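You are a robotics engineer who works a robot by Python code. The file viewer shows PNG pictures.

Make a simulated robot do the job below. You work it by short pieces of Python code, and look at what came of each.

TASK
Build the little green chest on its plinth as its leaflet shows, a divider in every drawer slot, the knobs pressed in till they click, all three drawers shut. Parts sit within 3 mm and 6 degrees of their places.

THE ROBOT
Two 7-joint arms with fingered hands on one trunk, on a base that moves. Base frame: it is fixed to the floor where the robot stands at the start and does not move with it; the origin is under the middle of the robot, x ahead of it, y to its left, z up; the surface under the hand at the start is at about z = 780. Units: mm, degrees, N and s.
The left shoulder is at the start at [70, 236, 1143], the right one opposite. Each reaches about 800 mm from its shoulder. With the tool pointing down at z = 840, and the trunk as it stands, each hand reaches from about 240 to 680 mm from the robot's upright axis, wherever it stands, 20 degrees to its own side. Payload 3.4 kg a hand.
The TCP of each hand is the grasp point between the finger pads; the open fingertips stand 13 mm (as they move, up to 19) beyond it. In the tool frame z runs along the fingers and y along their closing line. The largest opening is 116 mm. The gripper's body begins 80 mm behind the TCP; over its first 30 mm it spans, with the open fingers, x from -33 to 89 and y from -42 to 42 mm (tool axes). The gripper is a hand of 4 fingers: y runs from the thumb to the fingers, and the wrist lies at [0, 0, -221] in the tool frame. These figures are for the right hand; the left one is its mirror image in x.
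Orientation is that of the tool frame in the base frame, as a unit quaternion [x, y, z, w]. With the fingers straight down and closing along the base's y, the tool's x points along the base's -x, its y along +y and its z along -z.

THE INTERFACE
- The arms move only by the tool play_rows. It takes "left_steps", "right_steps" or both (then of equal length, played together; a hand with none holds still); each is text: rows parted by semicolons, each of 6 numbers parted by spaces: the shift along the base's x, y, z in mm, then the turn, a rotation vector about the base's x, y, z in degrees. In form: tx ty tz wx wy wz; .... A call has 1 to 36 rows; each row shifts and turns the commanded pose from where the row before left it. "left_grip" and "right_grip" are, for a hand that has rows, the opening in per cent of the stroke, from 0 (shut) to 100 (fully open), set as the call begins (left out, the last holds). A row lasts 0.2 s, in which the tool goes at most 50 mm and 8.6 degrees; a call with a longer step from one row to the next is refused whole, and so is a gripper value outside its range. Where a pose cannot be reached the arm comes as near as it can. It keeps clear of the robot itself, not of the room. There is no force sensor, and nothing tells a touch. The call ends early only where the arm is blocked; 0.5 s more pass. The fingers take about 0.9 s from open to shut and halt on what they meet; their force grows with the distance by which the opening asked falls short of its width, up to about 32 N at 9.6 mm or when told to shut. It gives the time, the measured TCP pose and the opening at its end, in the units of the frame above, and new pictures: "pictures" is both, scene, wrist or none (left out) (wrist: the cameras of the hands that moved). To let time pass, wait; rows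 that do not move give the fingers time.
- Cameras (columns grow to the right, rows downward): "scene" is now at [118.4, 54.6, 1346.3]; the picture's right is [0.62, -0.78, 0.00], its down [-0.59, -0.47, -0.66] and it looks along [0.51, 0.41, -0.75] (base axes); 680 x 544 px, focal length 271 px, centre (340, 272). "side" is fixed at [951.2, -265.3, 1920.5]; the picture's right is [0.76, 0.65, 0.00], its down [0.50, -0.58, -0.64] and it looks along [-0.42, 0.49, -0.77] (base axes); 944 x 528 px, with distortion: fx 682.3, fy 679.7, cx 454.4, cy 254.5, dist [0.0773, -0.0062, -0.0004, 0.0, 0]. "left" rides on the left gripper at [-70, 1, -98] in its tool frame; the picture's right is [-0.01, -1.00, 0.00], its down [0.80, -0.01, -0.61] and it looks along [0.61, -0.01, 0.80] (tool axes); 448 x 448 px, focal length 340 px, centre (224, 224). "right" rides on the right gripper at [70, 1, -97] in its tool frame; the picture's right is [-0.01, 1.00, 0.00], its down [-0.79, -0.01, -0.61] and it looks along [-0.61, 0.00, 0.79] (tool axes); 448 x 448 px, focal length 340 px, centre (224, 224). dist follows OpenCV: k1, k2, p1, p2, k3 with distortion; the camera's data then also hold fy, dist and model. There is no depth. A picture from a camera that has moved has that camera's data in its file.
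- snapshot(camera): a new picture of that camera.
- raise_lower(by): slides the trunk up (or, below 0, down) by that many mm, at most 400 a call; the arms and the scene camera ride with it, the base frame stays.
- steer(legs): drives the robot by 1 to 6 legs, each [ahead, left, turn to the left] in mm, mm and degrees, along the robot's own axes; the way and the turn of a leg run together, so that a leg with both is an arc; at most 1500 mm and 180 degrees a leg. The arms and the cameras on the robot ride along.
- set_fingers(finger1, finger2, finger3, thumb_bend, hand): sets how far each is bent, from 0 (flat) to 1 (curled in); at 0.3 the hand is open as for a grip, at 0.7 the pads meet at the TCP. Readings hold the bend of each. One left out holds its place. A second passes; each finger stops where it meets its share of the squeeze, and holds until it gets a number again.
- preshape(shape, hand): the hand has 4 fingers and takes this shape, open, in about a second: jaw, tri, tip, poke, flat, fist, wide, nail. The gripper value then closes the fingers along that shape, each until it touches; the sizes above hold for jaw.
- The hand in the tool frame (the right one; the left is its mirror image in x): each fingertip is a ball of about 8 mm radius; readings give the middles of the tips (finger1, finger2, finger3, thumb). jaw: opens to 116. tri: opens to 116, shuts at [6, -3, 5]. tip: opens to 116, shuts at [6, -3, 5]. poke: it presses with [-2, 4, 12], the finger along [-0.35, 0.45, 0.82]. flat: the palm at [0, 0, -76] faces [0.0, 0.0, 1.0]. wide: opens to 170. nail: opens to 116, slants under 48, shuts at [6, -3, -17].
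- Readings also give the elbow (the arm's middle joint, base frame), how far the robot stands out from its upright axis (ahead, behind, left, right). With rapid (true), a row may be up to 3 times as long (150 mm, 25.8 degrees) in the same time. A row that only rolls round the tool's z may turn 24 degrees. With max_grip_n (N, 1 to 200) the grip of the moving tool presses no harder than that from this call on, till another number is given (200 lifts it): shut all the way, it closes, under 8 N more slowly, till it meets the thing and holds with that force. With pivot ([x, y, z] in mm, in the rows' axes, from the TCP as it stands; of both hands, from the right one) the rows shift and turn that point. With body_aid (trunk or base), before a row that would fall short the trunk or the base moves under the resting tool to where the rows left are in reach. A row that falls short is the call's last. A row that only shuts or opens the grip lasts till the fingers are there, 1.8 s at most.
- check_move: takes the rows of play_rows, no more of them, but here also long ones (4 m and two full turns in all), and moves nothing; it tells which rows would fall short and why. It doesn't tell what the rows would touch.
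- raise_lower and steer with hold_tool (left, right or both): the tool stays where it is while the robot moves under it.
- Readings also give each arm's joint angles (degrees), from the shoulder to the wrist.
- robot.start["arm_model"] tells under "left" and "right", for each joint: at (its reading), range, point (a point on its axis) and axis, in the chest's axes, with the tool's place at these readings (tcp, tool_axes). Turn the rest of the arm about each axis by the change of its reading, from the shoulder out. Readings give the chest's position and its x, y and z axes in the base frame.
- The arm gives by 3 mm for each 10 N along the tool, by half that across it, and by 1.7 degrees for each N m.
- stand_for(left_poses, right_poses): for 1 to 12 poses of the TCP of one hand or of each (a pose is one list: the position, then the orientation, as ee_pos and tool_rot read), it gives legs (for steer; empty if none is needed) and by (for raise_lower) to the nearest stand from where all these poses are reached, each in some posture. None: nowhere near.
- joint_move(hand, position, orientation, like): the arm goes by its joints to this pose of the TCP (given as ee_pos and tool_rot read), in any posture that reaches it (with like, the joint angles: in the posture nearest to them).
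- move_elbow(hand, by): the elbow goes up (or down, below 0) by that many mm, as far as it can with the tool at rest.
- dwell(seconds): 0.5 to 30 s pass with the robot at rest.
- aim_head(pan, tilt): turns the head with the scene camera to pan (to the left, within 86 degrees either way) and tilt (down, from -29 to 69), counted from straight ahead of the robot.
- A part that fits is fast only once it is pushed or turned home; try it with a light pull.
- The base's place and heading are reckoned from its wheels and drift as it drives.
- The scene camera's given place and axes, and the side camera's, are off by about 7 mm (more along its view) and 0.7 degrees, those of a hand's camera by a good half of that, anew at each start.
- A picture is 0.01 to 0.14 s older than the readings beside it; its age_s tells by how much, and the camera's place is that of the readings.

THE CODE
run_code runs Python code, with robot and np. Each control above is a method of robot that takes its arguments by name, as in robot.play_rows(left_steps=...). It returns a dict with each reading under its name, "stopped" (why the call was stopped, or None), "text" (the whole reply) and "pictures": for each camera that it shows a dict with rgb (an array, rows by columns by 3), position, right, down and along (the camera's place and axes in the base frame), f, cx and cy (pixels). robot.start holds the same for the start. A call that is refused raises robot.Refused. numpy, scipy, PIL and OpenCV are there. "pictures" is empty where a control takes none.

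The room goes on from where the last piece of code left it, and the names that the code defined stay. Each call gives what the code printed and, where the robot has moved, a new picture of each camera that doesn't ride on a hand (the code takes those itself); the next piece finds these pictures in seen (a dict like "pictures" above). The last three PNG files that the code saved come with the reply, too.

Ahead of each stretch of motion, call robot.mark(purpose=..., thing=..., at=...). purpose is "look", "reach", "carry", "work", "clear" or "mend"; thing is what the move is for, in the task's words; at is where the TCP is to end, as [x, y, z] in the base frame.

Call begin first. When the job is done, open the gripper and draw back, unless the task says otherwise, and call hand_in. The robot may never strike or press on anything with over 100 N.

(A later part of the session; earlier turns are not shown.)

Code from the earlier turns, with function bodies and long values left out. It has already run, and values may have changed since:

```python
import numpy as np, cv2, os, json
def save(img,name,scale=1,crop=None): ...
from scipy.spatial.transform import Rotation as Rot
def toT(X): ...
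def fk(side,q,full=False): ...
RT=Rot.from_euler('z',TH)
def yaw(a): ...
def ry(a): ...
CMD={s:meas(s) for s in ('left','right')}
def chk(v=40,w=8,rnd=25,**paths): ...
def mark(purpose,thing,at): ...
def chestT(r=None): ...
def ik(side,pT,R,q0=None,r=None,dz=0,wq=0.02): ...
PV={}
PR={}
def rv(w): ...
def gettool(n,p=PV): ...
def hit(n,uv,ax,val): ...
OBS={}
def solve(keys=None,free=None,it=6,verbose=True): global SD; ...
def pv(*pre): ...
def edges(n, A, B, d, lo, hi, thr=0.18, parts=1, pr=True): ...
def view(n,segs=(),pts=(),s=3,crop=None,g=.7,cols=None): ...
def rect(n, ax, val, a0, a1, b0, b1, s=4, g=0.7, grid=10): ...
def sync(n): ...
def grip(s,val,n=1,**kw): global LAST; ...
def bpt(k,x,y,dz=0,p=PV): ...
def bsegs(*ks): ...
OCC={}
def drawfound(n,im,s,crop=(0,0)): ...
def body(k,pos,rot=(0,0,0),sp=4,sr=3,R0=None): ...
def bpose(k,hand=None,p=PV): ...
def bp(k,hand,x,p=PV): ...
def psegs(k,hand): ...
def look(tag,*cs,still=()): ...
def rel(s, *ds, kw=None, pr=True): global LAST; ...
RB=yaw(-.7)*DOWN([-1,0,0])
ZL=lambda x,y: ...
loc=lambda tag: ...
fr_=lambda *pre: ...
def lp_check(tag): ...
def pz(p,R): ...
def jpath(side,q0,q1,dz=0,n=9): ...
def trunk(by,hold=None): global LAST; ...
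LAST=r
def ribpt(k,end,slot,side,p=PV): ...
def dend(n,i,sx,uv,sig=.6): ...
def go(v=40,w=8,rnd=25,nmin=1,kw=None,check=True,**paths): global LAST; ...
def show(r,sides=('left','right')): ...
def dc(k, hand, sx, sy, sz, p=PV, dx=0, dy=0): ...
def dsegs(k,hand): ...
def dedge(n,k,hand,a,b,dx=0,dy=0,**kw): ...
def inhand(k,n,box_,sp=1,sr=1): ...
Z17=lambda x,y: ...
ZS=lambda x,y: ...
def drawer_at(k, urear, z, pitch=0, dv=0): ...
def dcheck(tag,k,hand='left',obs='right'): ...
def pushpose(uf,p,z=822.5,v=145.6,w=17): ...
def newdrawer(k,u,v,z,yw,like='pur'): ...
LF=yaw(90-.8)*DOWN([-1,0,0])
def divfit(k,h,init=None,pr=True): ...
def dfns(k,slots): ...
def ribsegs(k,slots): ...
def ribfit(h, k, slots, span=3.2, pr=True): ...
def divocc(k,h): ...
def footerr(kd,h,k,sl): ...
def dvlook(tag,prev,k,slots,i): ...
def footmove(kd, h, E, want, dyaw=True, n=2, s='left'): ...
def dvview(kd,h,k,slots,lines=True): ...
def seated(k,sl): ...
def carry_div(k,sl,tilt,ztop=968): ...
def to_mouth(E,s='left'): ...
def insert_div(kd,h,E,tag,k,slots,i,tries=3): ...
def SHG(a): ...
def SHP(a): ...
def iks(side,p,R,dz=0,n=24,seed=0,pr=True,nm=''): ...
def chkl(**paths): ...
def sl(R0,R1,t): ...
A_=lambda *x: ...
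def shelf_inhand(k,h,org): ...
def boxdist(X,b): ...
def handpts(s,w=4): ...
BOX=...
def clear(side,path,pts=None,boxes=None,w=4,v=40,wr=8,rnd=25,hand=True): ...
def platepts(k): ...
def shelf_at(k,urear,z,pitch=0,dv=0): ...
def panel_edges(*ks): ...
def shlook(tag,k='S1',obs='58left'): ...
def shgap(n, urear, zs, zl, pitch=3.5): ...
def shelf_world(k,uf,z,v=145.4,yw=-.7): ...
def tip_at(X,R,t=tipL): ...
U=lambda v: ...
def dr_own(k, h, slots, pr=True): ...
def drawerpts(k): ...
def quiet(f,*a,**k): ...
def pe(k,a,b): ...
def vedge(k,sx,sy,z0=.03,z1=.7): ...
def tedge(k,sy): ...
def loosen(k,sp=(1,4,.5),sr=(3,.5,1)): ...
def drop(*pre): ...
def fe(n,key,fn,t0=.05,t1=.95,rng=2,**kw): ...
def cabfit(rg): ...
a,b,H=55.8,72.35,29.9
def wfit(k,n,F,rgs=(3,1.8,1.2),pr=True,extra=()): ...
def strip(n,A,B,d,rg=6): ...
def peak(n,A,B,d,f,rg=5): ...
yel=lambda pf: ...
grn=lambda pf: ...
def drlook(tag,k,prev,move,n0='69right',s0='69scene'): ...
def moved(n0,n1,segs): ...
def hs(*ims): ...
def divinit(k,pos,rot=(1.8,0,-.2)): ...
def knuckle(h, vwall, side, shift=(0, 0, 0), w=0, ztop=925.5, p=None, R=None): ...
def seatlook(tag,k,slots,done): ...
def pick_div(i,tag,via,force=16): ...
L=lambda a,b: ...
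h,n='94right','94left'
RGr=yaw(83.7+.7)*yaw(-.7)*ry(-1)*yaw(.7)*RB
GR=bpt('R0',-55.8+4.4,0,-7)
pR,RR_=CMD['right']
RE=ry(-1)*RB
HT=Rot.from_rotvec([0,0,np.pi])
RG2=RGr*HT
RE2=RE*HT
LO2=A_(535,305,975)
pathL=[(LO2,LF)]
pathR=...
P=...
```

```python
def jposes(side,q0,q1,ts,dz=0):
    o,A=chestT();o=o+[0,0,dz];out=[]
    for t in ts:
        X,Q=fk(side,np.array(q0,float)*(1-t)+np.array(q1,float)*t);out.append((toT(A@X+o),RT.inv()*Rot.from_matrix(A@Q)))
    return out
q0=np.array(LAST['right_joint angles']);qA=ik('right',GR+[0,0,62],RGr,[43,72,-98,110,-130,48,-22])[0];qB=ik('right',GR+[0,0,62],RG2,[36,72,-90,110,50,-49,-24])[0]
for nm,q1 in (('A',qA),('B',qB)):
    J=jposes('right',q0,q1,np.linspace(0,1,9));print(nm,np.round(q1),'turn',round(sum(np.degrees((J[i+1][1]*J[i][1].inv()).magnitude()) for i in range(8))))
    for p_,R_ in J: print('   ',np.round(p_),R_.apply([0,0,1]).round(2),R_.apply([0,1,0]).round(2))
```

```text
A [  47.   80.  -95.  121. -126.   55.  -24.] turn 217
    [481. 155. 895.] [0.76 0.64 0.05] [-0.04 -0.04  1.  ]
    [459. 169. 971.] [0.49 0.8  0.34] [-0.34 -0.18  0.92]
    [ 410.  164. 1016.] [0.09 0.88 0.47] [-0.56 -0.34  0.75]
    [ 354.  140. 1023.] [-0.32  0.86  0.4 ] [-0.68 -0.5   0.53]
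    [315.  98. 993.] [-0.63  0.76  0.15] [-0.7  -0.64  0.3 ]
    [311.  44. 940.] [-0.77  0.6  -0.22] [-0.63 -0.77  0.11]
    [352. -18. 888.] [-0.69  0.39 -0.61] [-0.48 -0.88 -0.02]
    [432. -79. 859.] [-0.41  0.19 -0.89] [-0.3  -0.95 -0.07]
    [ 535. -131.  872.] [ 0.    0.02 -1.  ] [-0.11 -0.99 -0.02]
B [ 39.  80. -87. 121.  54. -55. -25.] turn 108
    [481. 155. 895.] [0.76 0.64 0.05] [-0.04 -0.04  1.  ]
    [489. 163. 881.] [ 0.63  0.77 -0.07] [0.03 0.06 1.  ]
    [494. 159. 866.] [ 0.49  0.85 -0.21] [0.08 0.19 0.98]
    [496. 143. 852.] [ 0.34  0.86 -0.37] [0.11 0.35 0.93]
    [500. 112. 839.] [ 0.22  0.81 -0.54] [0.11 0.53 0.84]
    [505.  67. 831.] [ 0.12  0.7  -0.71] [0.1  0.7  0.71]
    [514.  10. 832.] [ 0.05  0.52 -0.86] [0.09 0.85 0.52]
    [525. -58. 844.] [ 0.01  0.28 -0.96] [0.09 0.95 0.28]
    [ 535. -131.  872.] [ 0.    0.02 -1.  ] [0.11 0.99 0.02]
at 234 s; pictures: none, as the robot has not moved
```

```python
J=jposes('right',q0,qB,np.linspace(0,1,9))
def carryP(RG,RE_): return [(GR,RG),(GR+[0,0,40],RG),(A_(440,-105,850),sl(RG,RE_,.55)),(A_(385,-10,852),RE_),(A_(378,80,885),RE_),(A_(386,146,906),RE_),(A_(514,145,904),RE_),(A_(514,145,950),RE_)]
pos=[None,(455,145,892),(448,125,885),(446,100,880),(448,65,875),(462,20,872),(490,-35,870),(518,-90,872),GR+[0,0,62]]
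pathR=[(np.array(pos[i],float),J[i][1]) for i in range(1,8)]+[(GR+[0,0,62],RG2),(GR+[0,0,32],RG2)]
clear('right',pathR,w=17);r=chk(right=pathR,left=pathL)
r=chkl(right=pathR+carryP(RG2,RE2),left=pathL)
```

```text
17 rows {'cab': [(-2, 0.0)], 'red': [(12, 17.0)], 'mat': [(42, 17.0)]}
17 rows: every row is in reach
left fingertips at the last pose, as now bent (base frame): [[357.0, 472.0, 970.0], [392.0, 486.0, 971.0], [382.0, 509.0, 971.0], [347.0, 496.0, 970.0]]
right fingertips at the last pose, as now bent (base frame): [[520.0, 102.0, 838.0], [556.0, 113.0, 838.0], [566.0, 83.0, 837.0], [530.0, 72.0, 836.0]]
every row is in reach
left fingertips at the last pose, as now bent (base frame): [[357.0, 471.0, 971.0], [392.0, 486.0, 972.0], [383.0, 509.0, 972.0], [347.0, 496.0, 971.0]]
right fingertips at the last pose, as now bent (base frame): [[421.0, 361.0, 946.0], [436.0, 326.0, 946.0], [406.0, 314.0, 944.0], [392.0, 349.0, 944.0]]
at 234 s; pictures: scene, side
```

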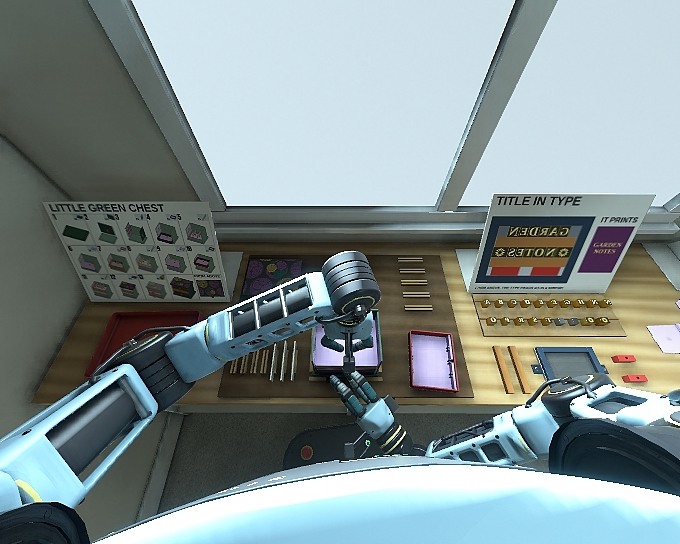

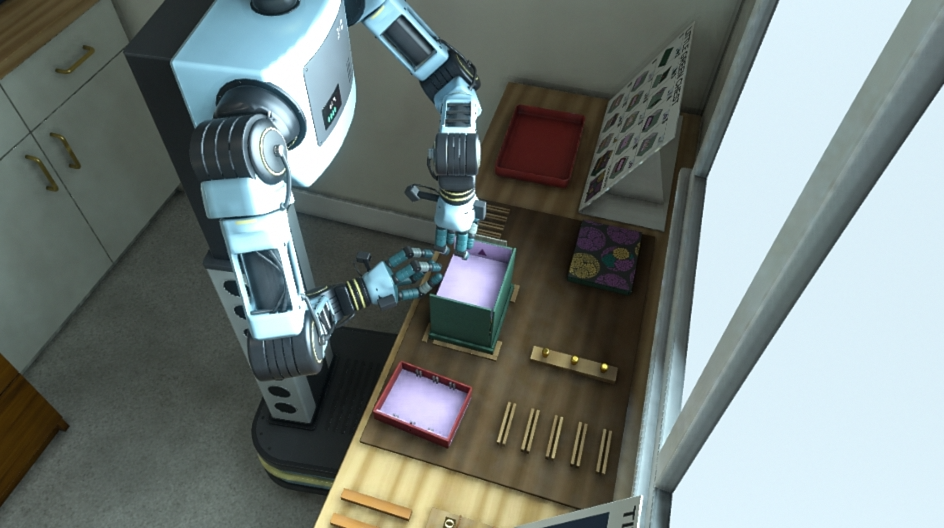

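```python
mark('reach','red drawer',GR+[0,0,32])
go(right=pathR,left=pathL,v=38,w=7,kw=dict(right_grip=17))
look('95','right','left');h='95right';OCC[h]=[]
print(gettool(h)[0])
save(hs(view(h,bsegs('R0'),s=2),view('95left',psegs('LP',None)+psegs('W2',None),s=2)),'a.png')
save(rect(h,'z',810.7,-150,-110,470,610,s=9).transpose(1,0,2).copy(),'b.png')
```

```text
right [ 533.6 -132.5  840.7] err [-1.7 -1.2 -1.5] rot [ 0.1 -0.2  0.5] w 18.4 q [ 42  76 -94 116  52 -51 -24] 
left [535.2 303.2 977. ] err [ 0.2 -1.8  2. ] rot [ 0.1 -0.2 -0.3] w 10.8 q [  34   38  -61  124 -131  102  152] 
[ 534.25 -132.35  841.4 ]
at 238 s; pictures: scene, side, a.png, b.png
```

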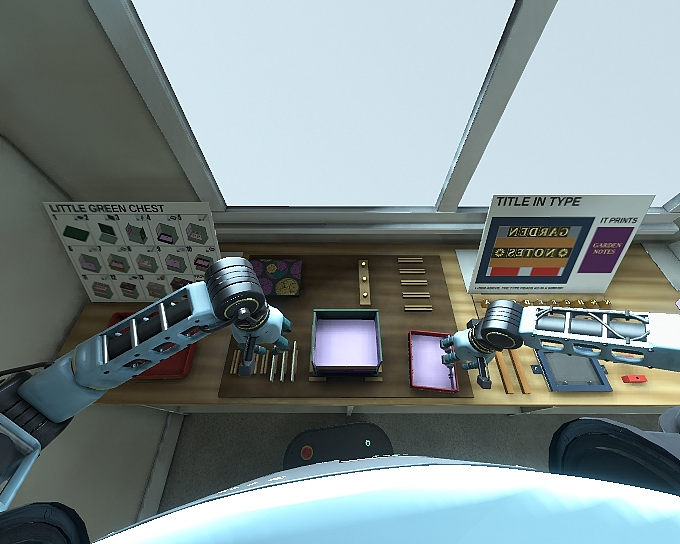

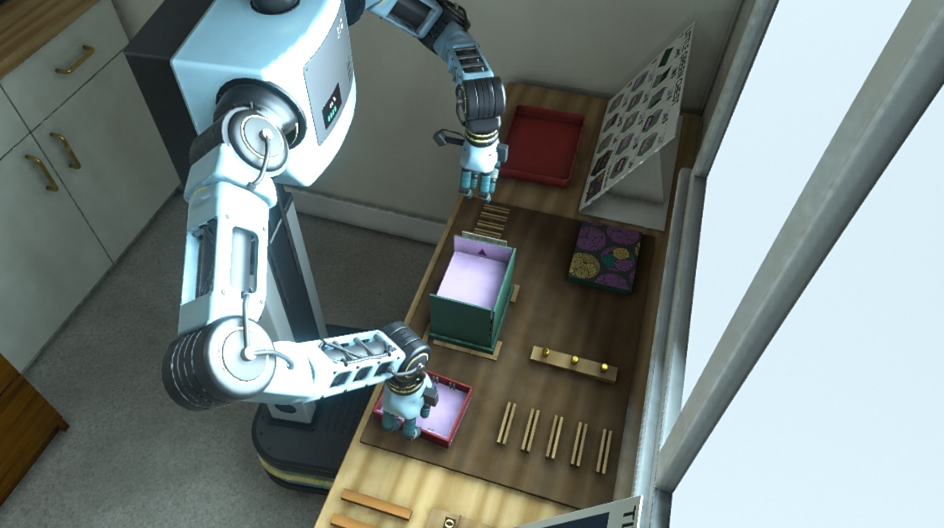

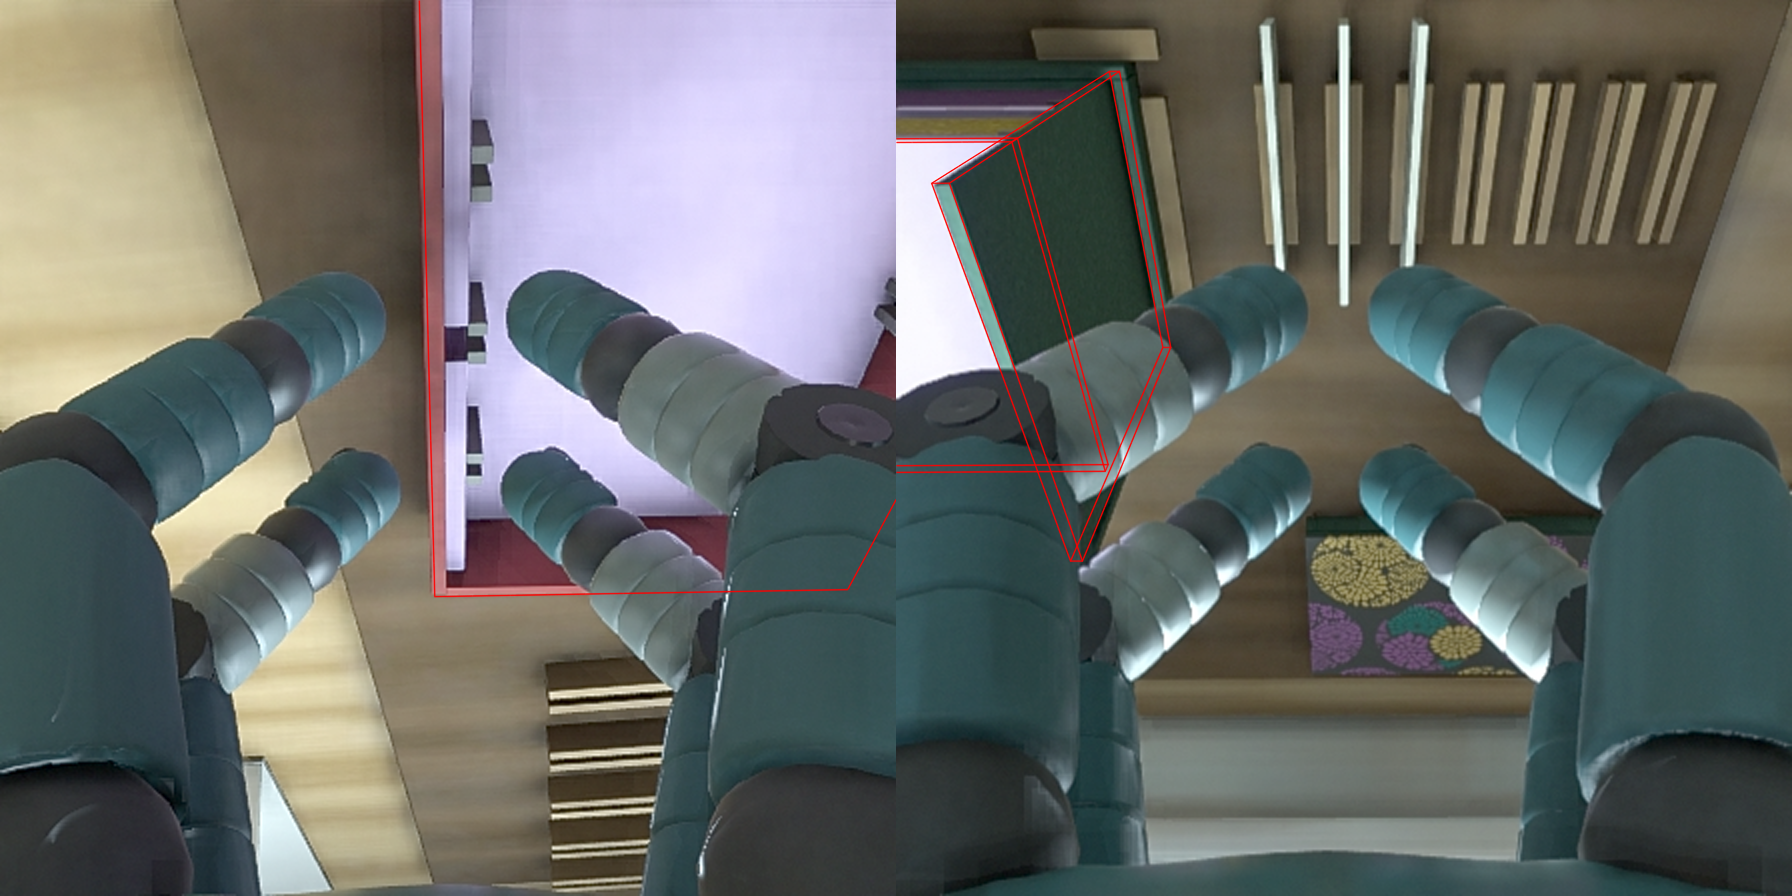

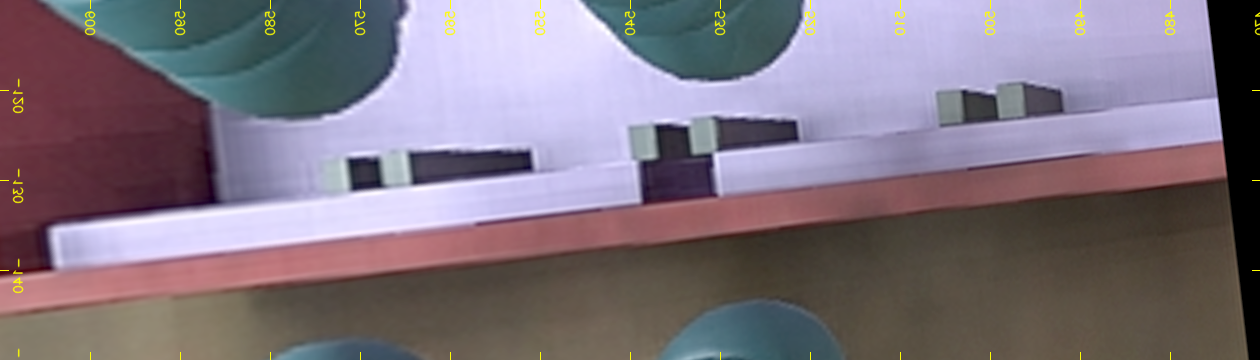

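```python
SL_R=[lambda p:-p['yel.s'],lambda p:0.,lambda p:p['yel.s']]
PR['R0.z']=(817.3,.3);ribfit(h,'R0',SL_R);sync(h)
GR=bpt('R0',-55.8+4.4,0,-7);d=GR-CMD['right'][0];print(GR,d)
p_,R_=gettool(h);yw=np.degrees(np.arctan2(R_[1,1],R_[0,1]));print('hand yaw',yw,'drawer',PV['R0.y'])
save(drawfound(h,view(h,ribsegs('R0',SL_R)+bsegs('R0'),s=2),2),'a.png')
wz=PV['R0.y']-yw
mark('reach','red drawer',GR)
rel('right',(d[0]*.4,d[1]*.4,-6,0,0,wz*.5),(d[0]*.3,d[1]*.4,-10,0,0,wz*.5),(0,0,(d[2]+16)*.65),(0,0,(d[2]+16)*.35))
look('96','right');h='96right';OCC[h]=[];u0=[PV['R0.'+x] for x in 'uvz'];ribfit(h,'R0',SL_R);print(bpt('R0',-55.8+4.4,0,-7)-gettool(h)[0])
save(drawfound(h,view(h,ribsegs('R0',SL_R)+bsegs('R0'),s=2),2),'b.png')
```

```text
R0 [539.88 -80.7   83.77 817.67] 15 edges rms 0.83
[ 534.3  -131.8   810.67] [  0.05   0.55 -30.72]
hand yaw 84.05521618103975 drawer 83.76825421701992
right [ 534.9 -131.7  810.5] err [ 0.6  0.2 -0.2] rot [ 0.2 -0.2 -0.1] w 18.4 q [ 40  72 -95 110  50 -48 -23] 
R0 [540.3  -79.81  83.91 817.85] 15 edges rms 0.69
[ 0.34  0.57 -0.3 ]
at 240 s; pictures: scene, side, a.png, b.png
```

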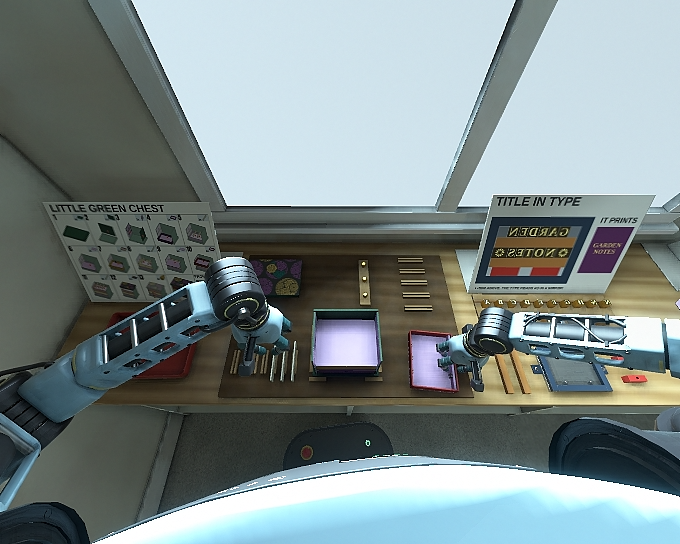

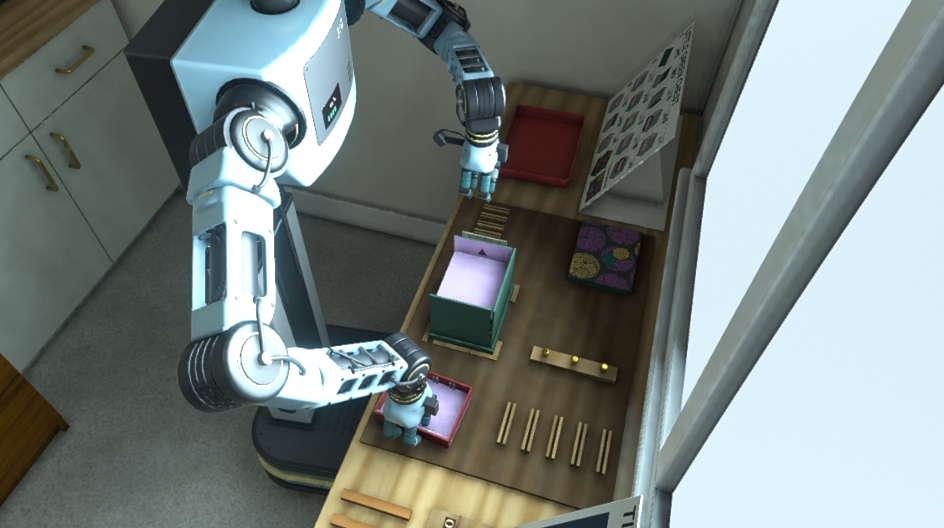

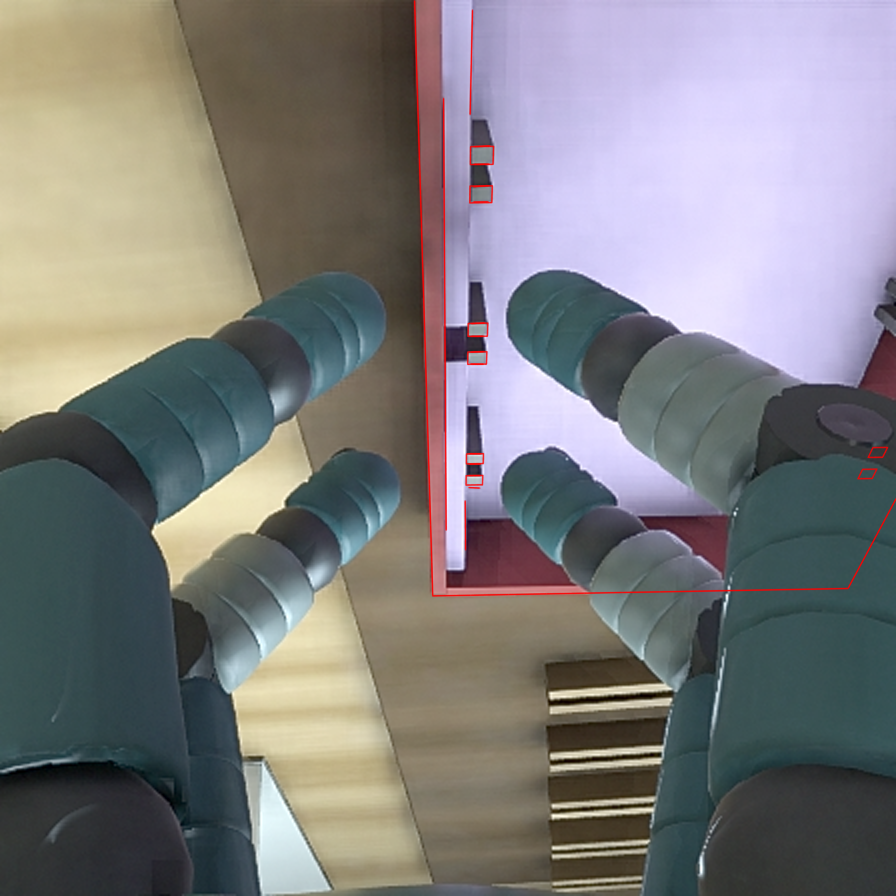

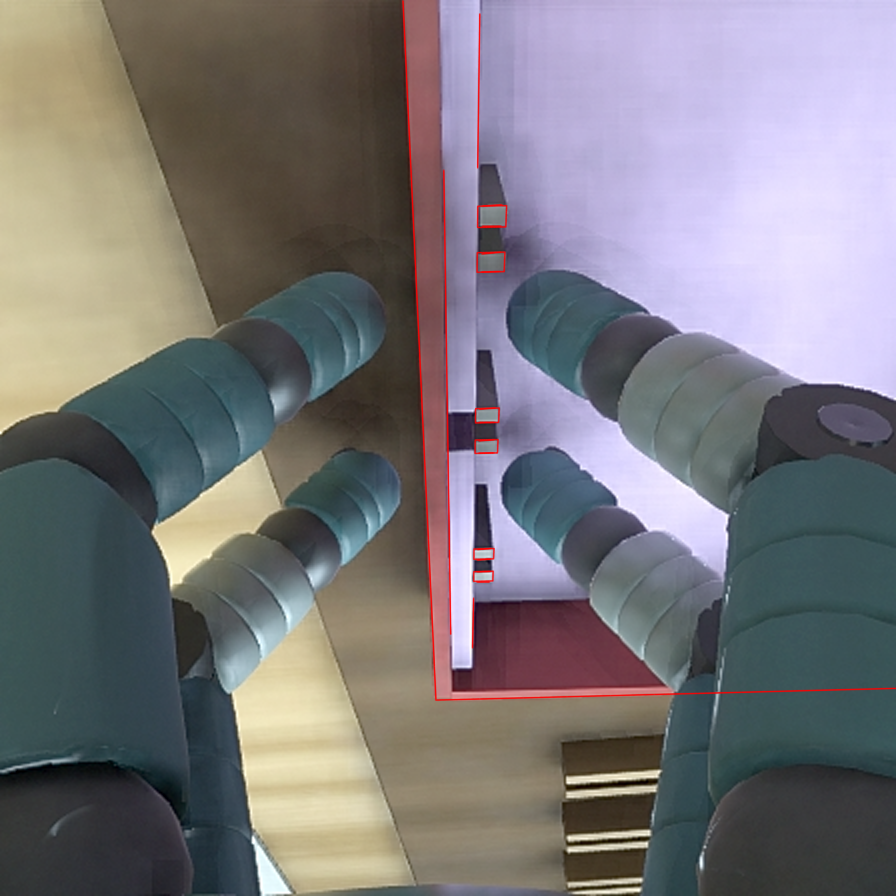

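```python
inhand('R1',h,'R0',sp=1.2,sr=3);sync(h)
grip('right',0,max_grip_n=200)
mark('carry','red drawer',A_(386,146,906))
go(right=[(CMD['right'][0]+[0,0,28],CMD['right'][1])],v=12)
look('97','right','side','scene');h='97right';OCC[h]=[];print(bpose('R1')[0])
save(hs(view(h,dsegs('R1',h),s=2),view('97side',dsegs('R1',h),s=7,crop=(365,335,493,463))),'a.png')
```

```text
right [ 534.8 -131.1  810.6] err [ 0.3  0.4 -0.5] rot [ 0.1 -0.3 -0. ] w 4.2 q [ 40  72 -95 110  50 -48 -23] 
[[19.1, 9.3, 4.3], [-19.1, 10.1, 4.2], [-19.2, -7.1, 4.9], [19.3, -7.9, 4.1]]
right [ 533.6 -130.4  837.7] err [-0.9  1.1 -1.4] rot [-0.1 -0.1 -0. ] w 4.1 q [ 41  76 -94 115  51 -51 -23] 
[-0.04 52.13 -5.68]
at 242 s; pictures: scene, side, a.png
```

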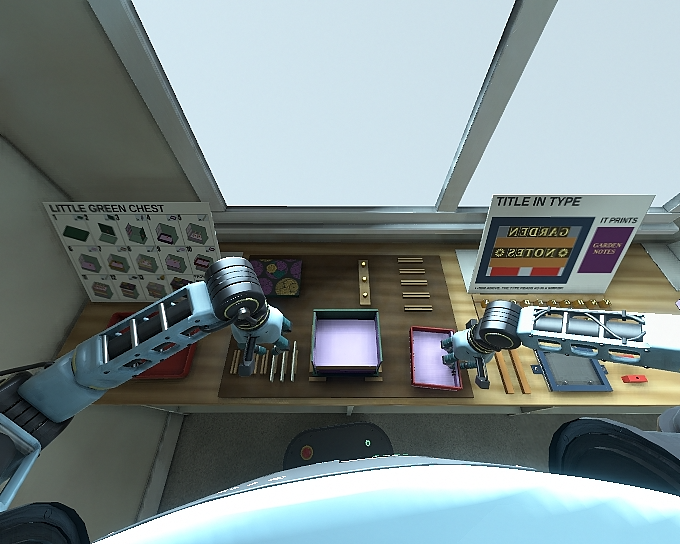

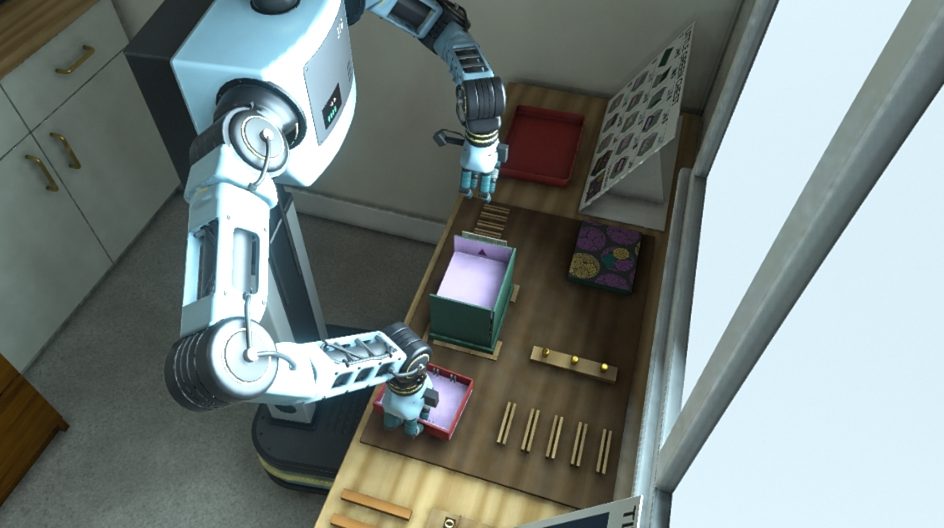

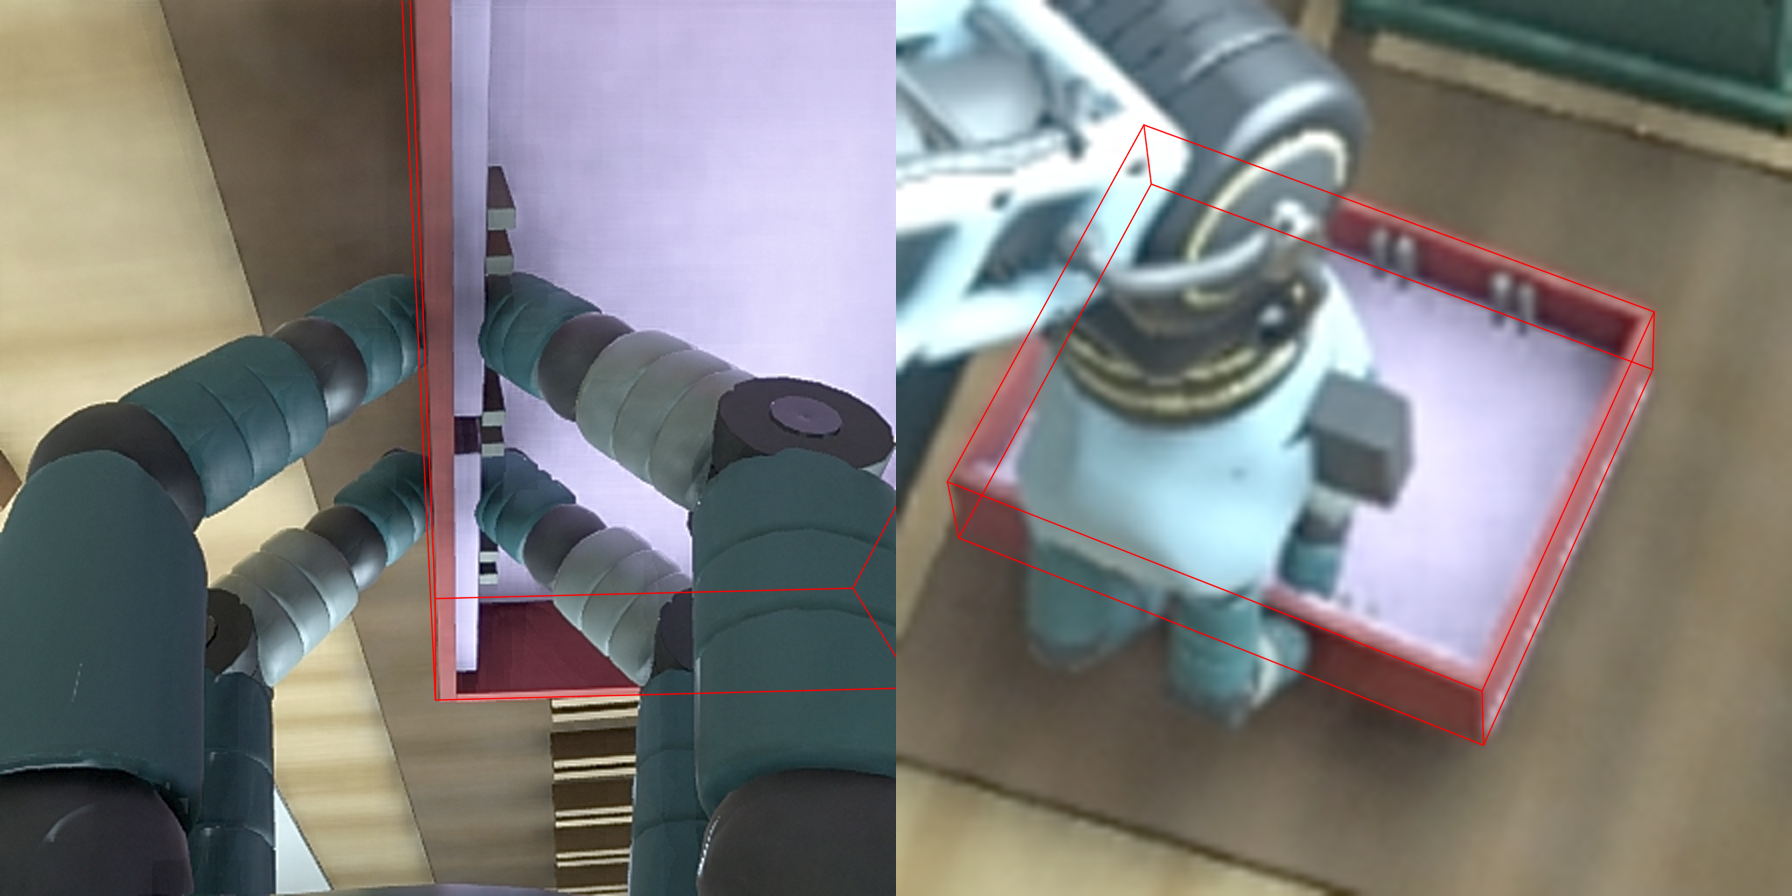

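```python
def dr_own2(k,h,slots,rgs=(5,2.5,1.3),pr=True):
    a=55.8;b=72.35;S=PV['DR.strip'];sz=PV['DR.sz']
    F={'frontA':((-a,60,0),(-a,25,0)),'frontB':((-a,-35,0),(-a,-68,0)),'wall':((-a+PV['DR.wall'],60,0),(-a+PV['DR.wall'],-60,0)),'stripL':((-a+S,42,sz),(-a+S,62,sz)),'stripR':((-a+S,-42,sz),(-a+S,-62,sz)),
       'sideA':((-a+5,-b+.8,0),(-a+22,-b+.8,0)),'sideB':((-a+25,-b+.8,0),(-a+45,-b+.8,0)),'floor':((-a+14,-b+PV['DR.side'],PV['DR.fl']),(-a+32,-b+PV['DR.side'],PV['DR.fl'])),
       'notchL':((-a+4.4,4,sz),(-a+8.3,4,sz)),'notchR':((-a+4.4,-4,sz),(-a+8.3,-4,sz)),'rib':((-a+S+.4,slots[-1](PV)+PV['rib.p']-PV['rib.w'],PV['rib.dz']),(-a+PV['rib.l']-.4,slots[-1](PV)+PV['rib.p']-PV['rib.w'],PV['rib.dz']))}
    for rg in rgs:
        for nm,(A,C) in F.items(): fe(h,k+'('+nm,lambda p,A=A,C=C:(bp(k,h,A,p),bp(k,h,C,p)),rng=rg if nm.startswith(('front','wall','strip')) else min(rg,1.6),minlen=3)
        solve([q for q in OBS if q[0]==h and str(q[1]).startswith(k+'(')],fr_(k+'.'),verbose=False)
    if pr: print(k,bpose(k)[0],np.array([PV[f'{k}.r{i}'] for i in range(3)]),[(q[1][len(k)+1:],float(np.abs(OBS[q](PV)).max().round(1))) for q in OBS if q[0]==h and str(q[1]).startswith(k+'(')])
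t,R=bpose('R1');body('R1a',t,R0=R,sp=1.5,sr=2);body('R1b',t+[0,1,0],R0=R,sp=1.5,sr=2)
dr_own2('R1a','96right',SL_R,rgs=(2,1.3));dr_own2('R1b','97right',SL_R,rgs=(3,2,1.3))
save(hs(drawfound('96right',view('96right',s=2),2),drawfound('97right',view('97right',s=2),2)),'a.png')
```

```text
R1a [-0.   52.12 -5.5 ] [ 0.01 -0.63 -0.01] [('frontA', 0.9), ('frontB', 0.4), ('wall', 2.6), ('stripL', 0.1), ('stripR', 0.4), ('sideA', 0.4), ('sideB', 0.2), ('notchL', 0.8), ('notchR', 0.9), ('rib', 0.3)]
R1b [-0.05 53.31 -5.46] [1.47 1.33 0.1 ] [('frontA', 1.4), ('frontB', 0.9), ('wall', 1.1), ('stripL', 1.2), ('stripR', 1.0), ('sideA', 1.4), ('sideB', 0.4), ('floor', 0.5), ('notchL', 0.4), ('notchR', 1.7), ('rib', 0.5)]
at 242 s; pictures: a.png
```

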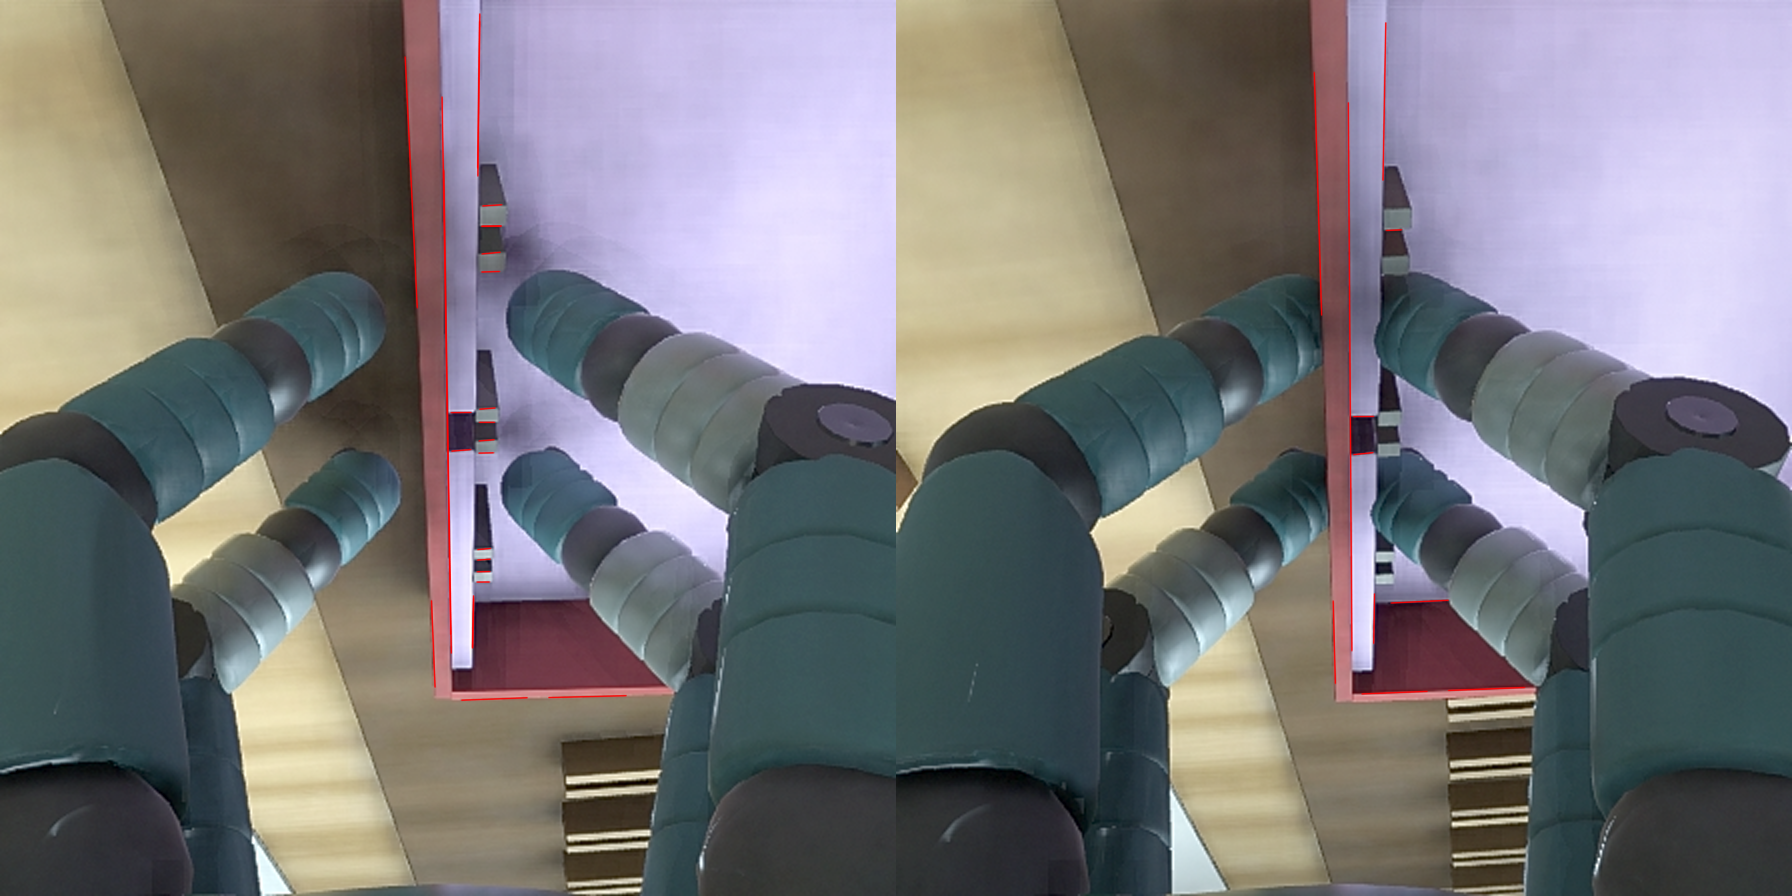

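```python
for m in('96right','97right'):
    t,R=bpose('R1',m);out=[]
    for A,Bp,d in (([-a+6,-b+1,0],[-a+16,-b+1,0],[0,0,1]),([-a+20,-b+1,0],[-a+30,-b+1,0],[0,0,1]),([-a+36,-b+1,0],[-a+46,-b+1,0],[0,0,1]),([-a+15,-b+3.25,-24.15],[-a+28,-b+3.25,-24.15],[0,0,1]),([-a,35,0],[-a,60,0],[1,0,0]),([-a,-35,0],[-a,-65,0],[1,0,0])):
        e=edges(m,t+R@np.array(A),t+R@np.array(Bp),R@np.array(d),-4,4,thr=.4,pr=False)[0];out.append([(float(x),y) for x,y in e])
    print(m,out)
```

```text
96right [[(-1.32, 16.9)], [(-1.33, 16.9)], [(-1.36, 15.5)], [(-1.63, -13.8)], [(-0.03, 14.7)], [(-0.56, -3.9), (-0.01, 8.5), (3.32, -4.2), (3.81, 9.3)]]
97right [[(-0.83, 19.2)], [(-1.01, 15.7), (0.86, -8.3), (3.17, -8.6)], [(-1.35, 17.0), (2.52, -22.0), (3.83, 10.1)], [(-1.2, -13.4)], [(1.31, 9.5)], [(1.09, 7.7)]]
at 242 s; pictures: none, as the robot has not moved
```

```python
t,R=bpose('R1');body('R2',t+[0,1.2,.3],[.9,0,.13],R0=R,sp=1,sr=1);sync('97right');p0,R0=CMD['right']
T,RT1=drawer_at('R2',494,885.5,0,-.3);print(T,RT1.apply([0,0,-221]))
BOX.pop('red',None)
path=[(A_(470,-120,850),sl(R0,RT1,.35)),(A_(395,-75,852),sl(R0,RT1,.85)),(A_(374,20,866),RT1),(T+[-10,-45,-3],RT1),(T,RT1)]
clear('right',path,drawerpts('R2'),rnd=35);r=chk(right=path,rnd=35)
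```

```text
[385.01 147.24 908.13] [ -7.8   -0.22 220.86]
17 rows {'cab': [(8, 17.0), (74, 17.0)], 'mat': [(25, 0.0), (37, 0.0)]}
17 rows: every row is in reach
right fingertips at the last pose, as now bent (base frame): [[297.0, 310.0, 906.0], [312.0, 275.0, 906.0], [295.0, 268.0, 905.0], [281.0, 303.0, 906.0]]
at 242 s; pictures: scene, side
```

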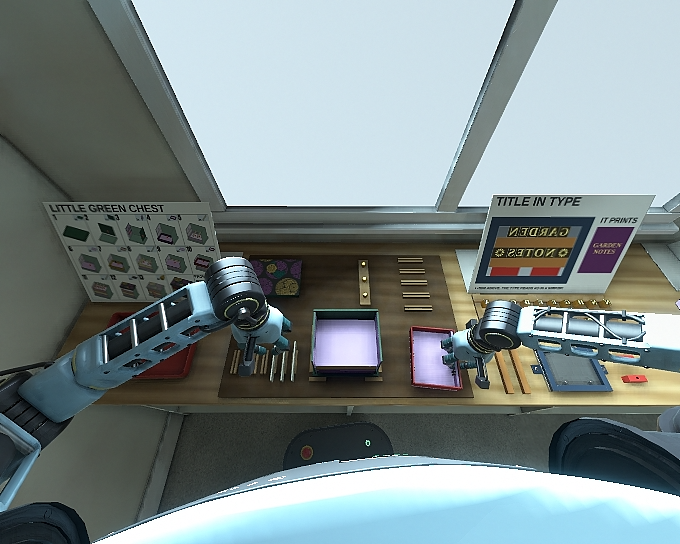

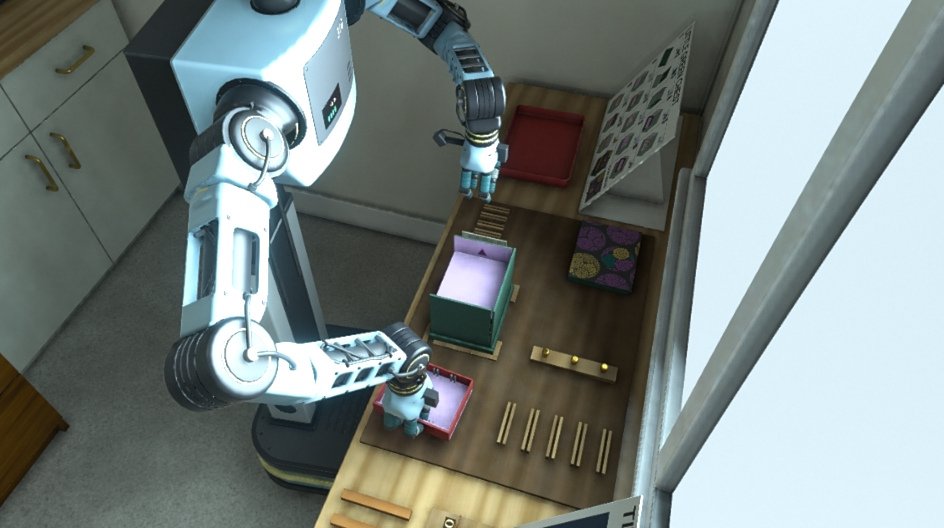

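```python
go(right=path,rnd=35,v=36,w=7)
look('98','right','left','scene','side',still={'left':'95left'});h,n='98right','98left';OCC[h]=[];OCC[n]=[]
print(gettool(h)[0])
S=dsegs('R2',h)+psegs('LP',None)+psegs('W2',None)
save(hs(view(n,S,s=7,crop=(0,0,130,125)),view(n,s=7,crop=(0,0,130,125))),'a.png')
save(hs(view('98scene',s=8,crop=(295,300,405,420)),view('98scene',S+psegs('RP',None),s=8,crop=(295,300,405,420))),'b.png')
```

```text
right [386.2 149.7 908.5] err [1.2 2.5 0.4] rot [-0.2 -0.1  0. ] w 4.1 q [  24   26  -90  128   23 -102  102] 
[385.86 148.68 908.78]
at 247 s; pictures: scene, side, a.png, b.png
```

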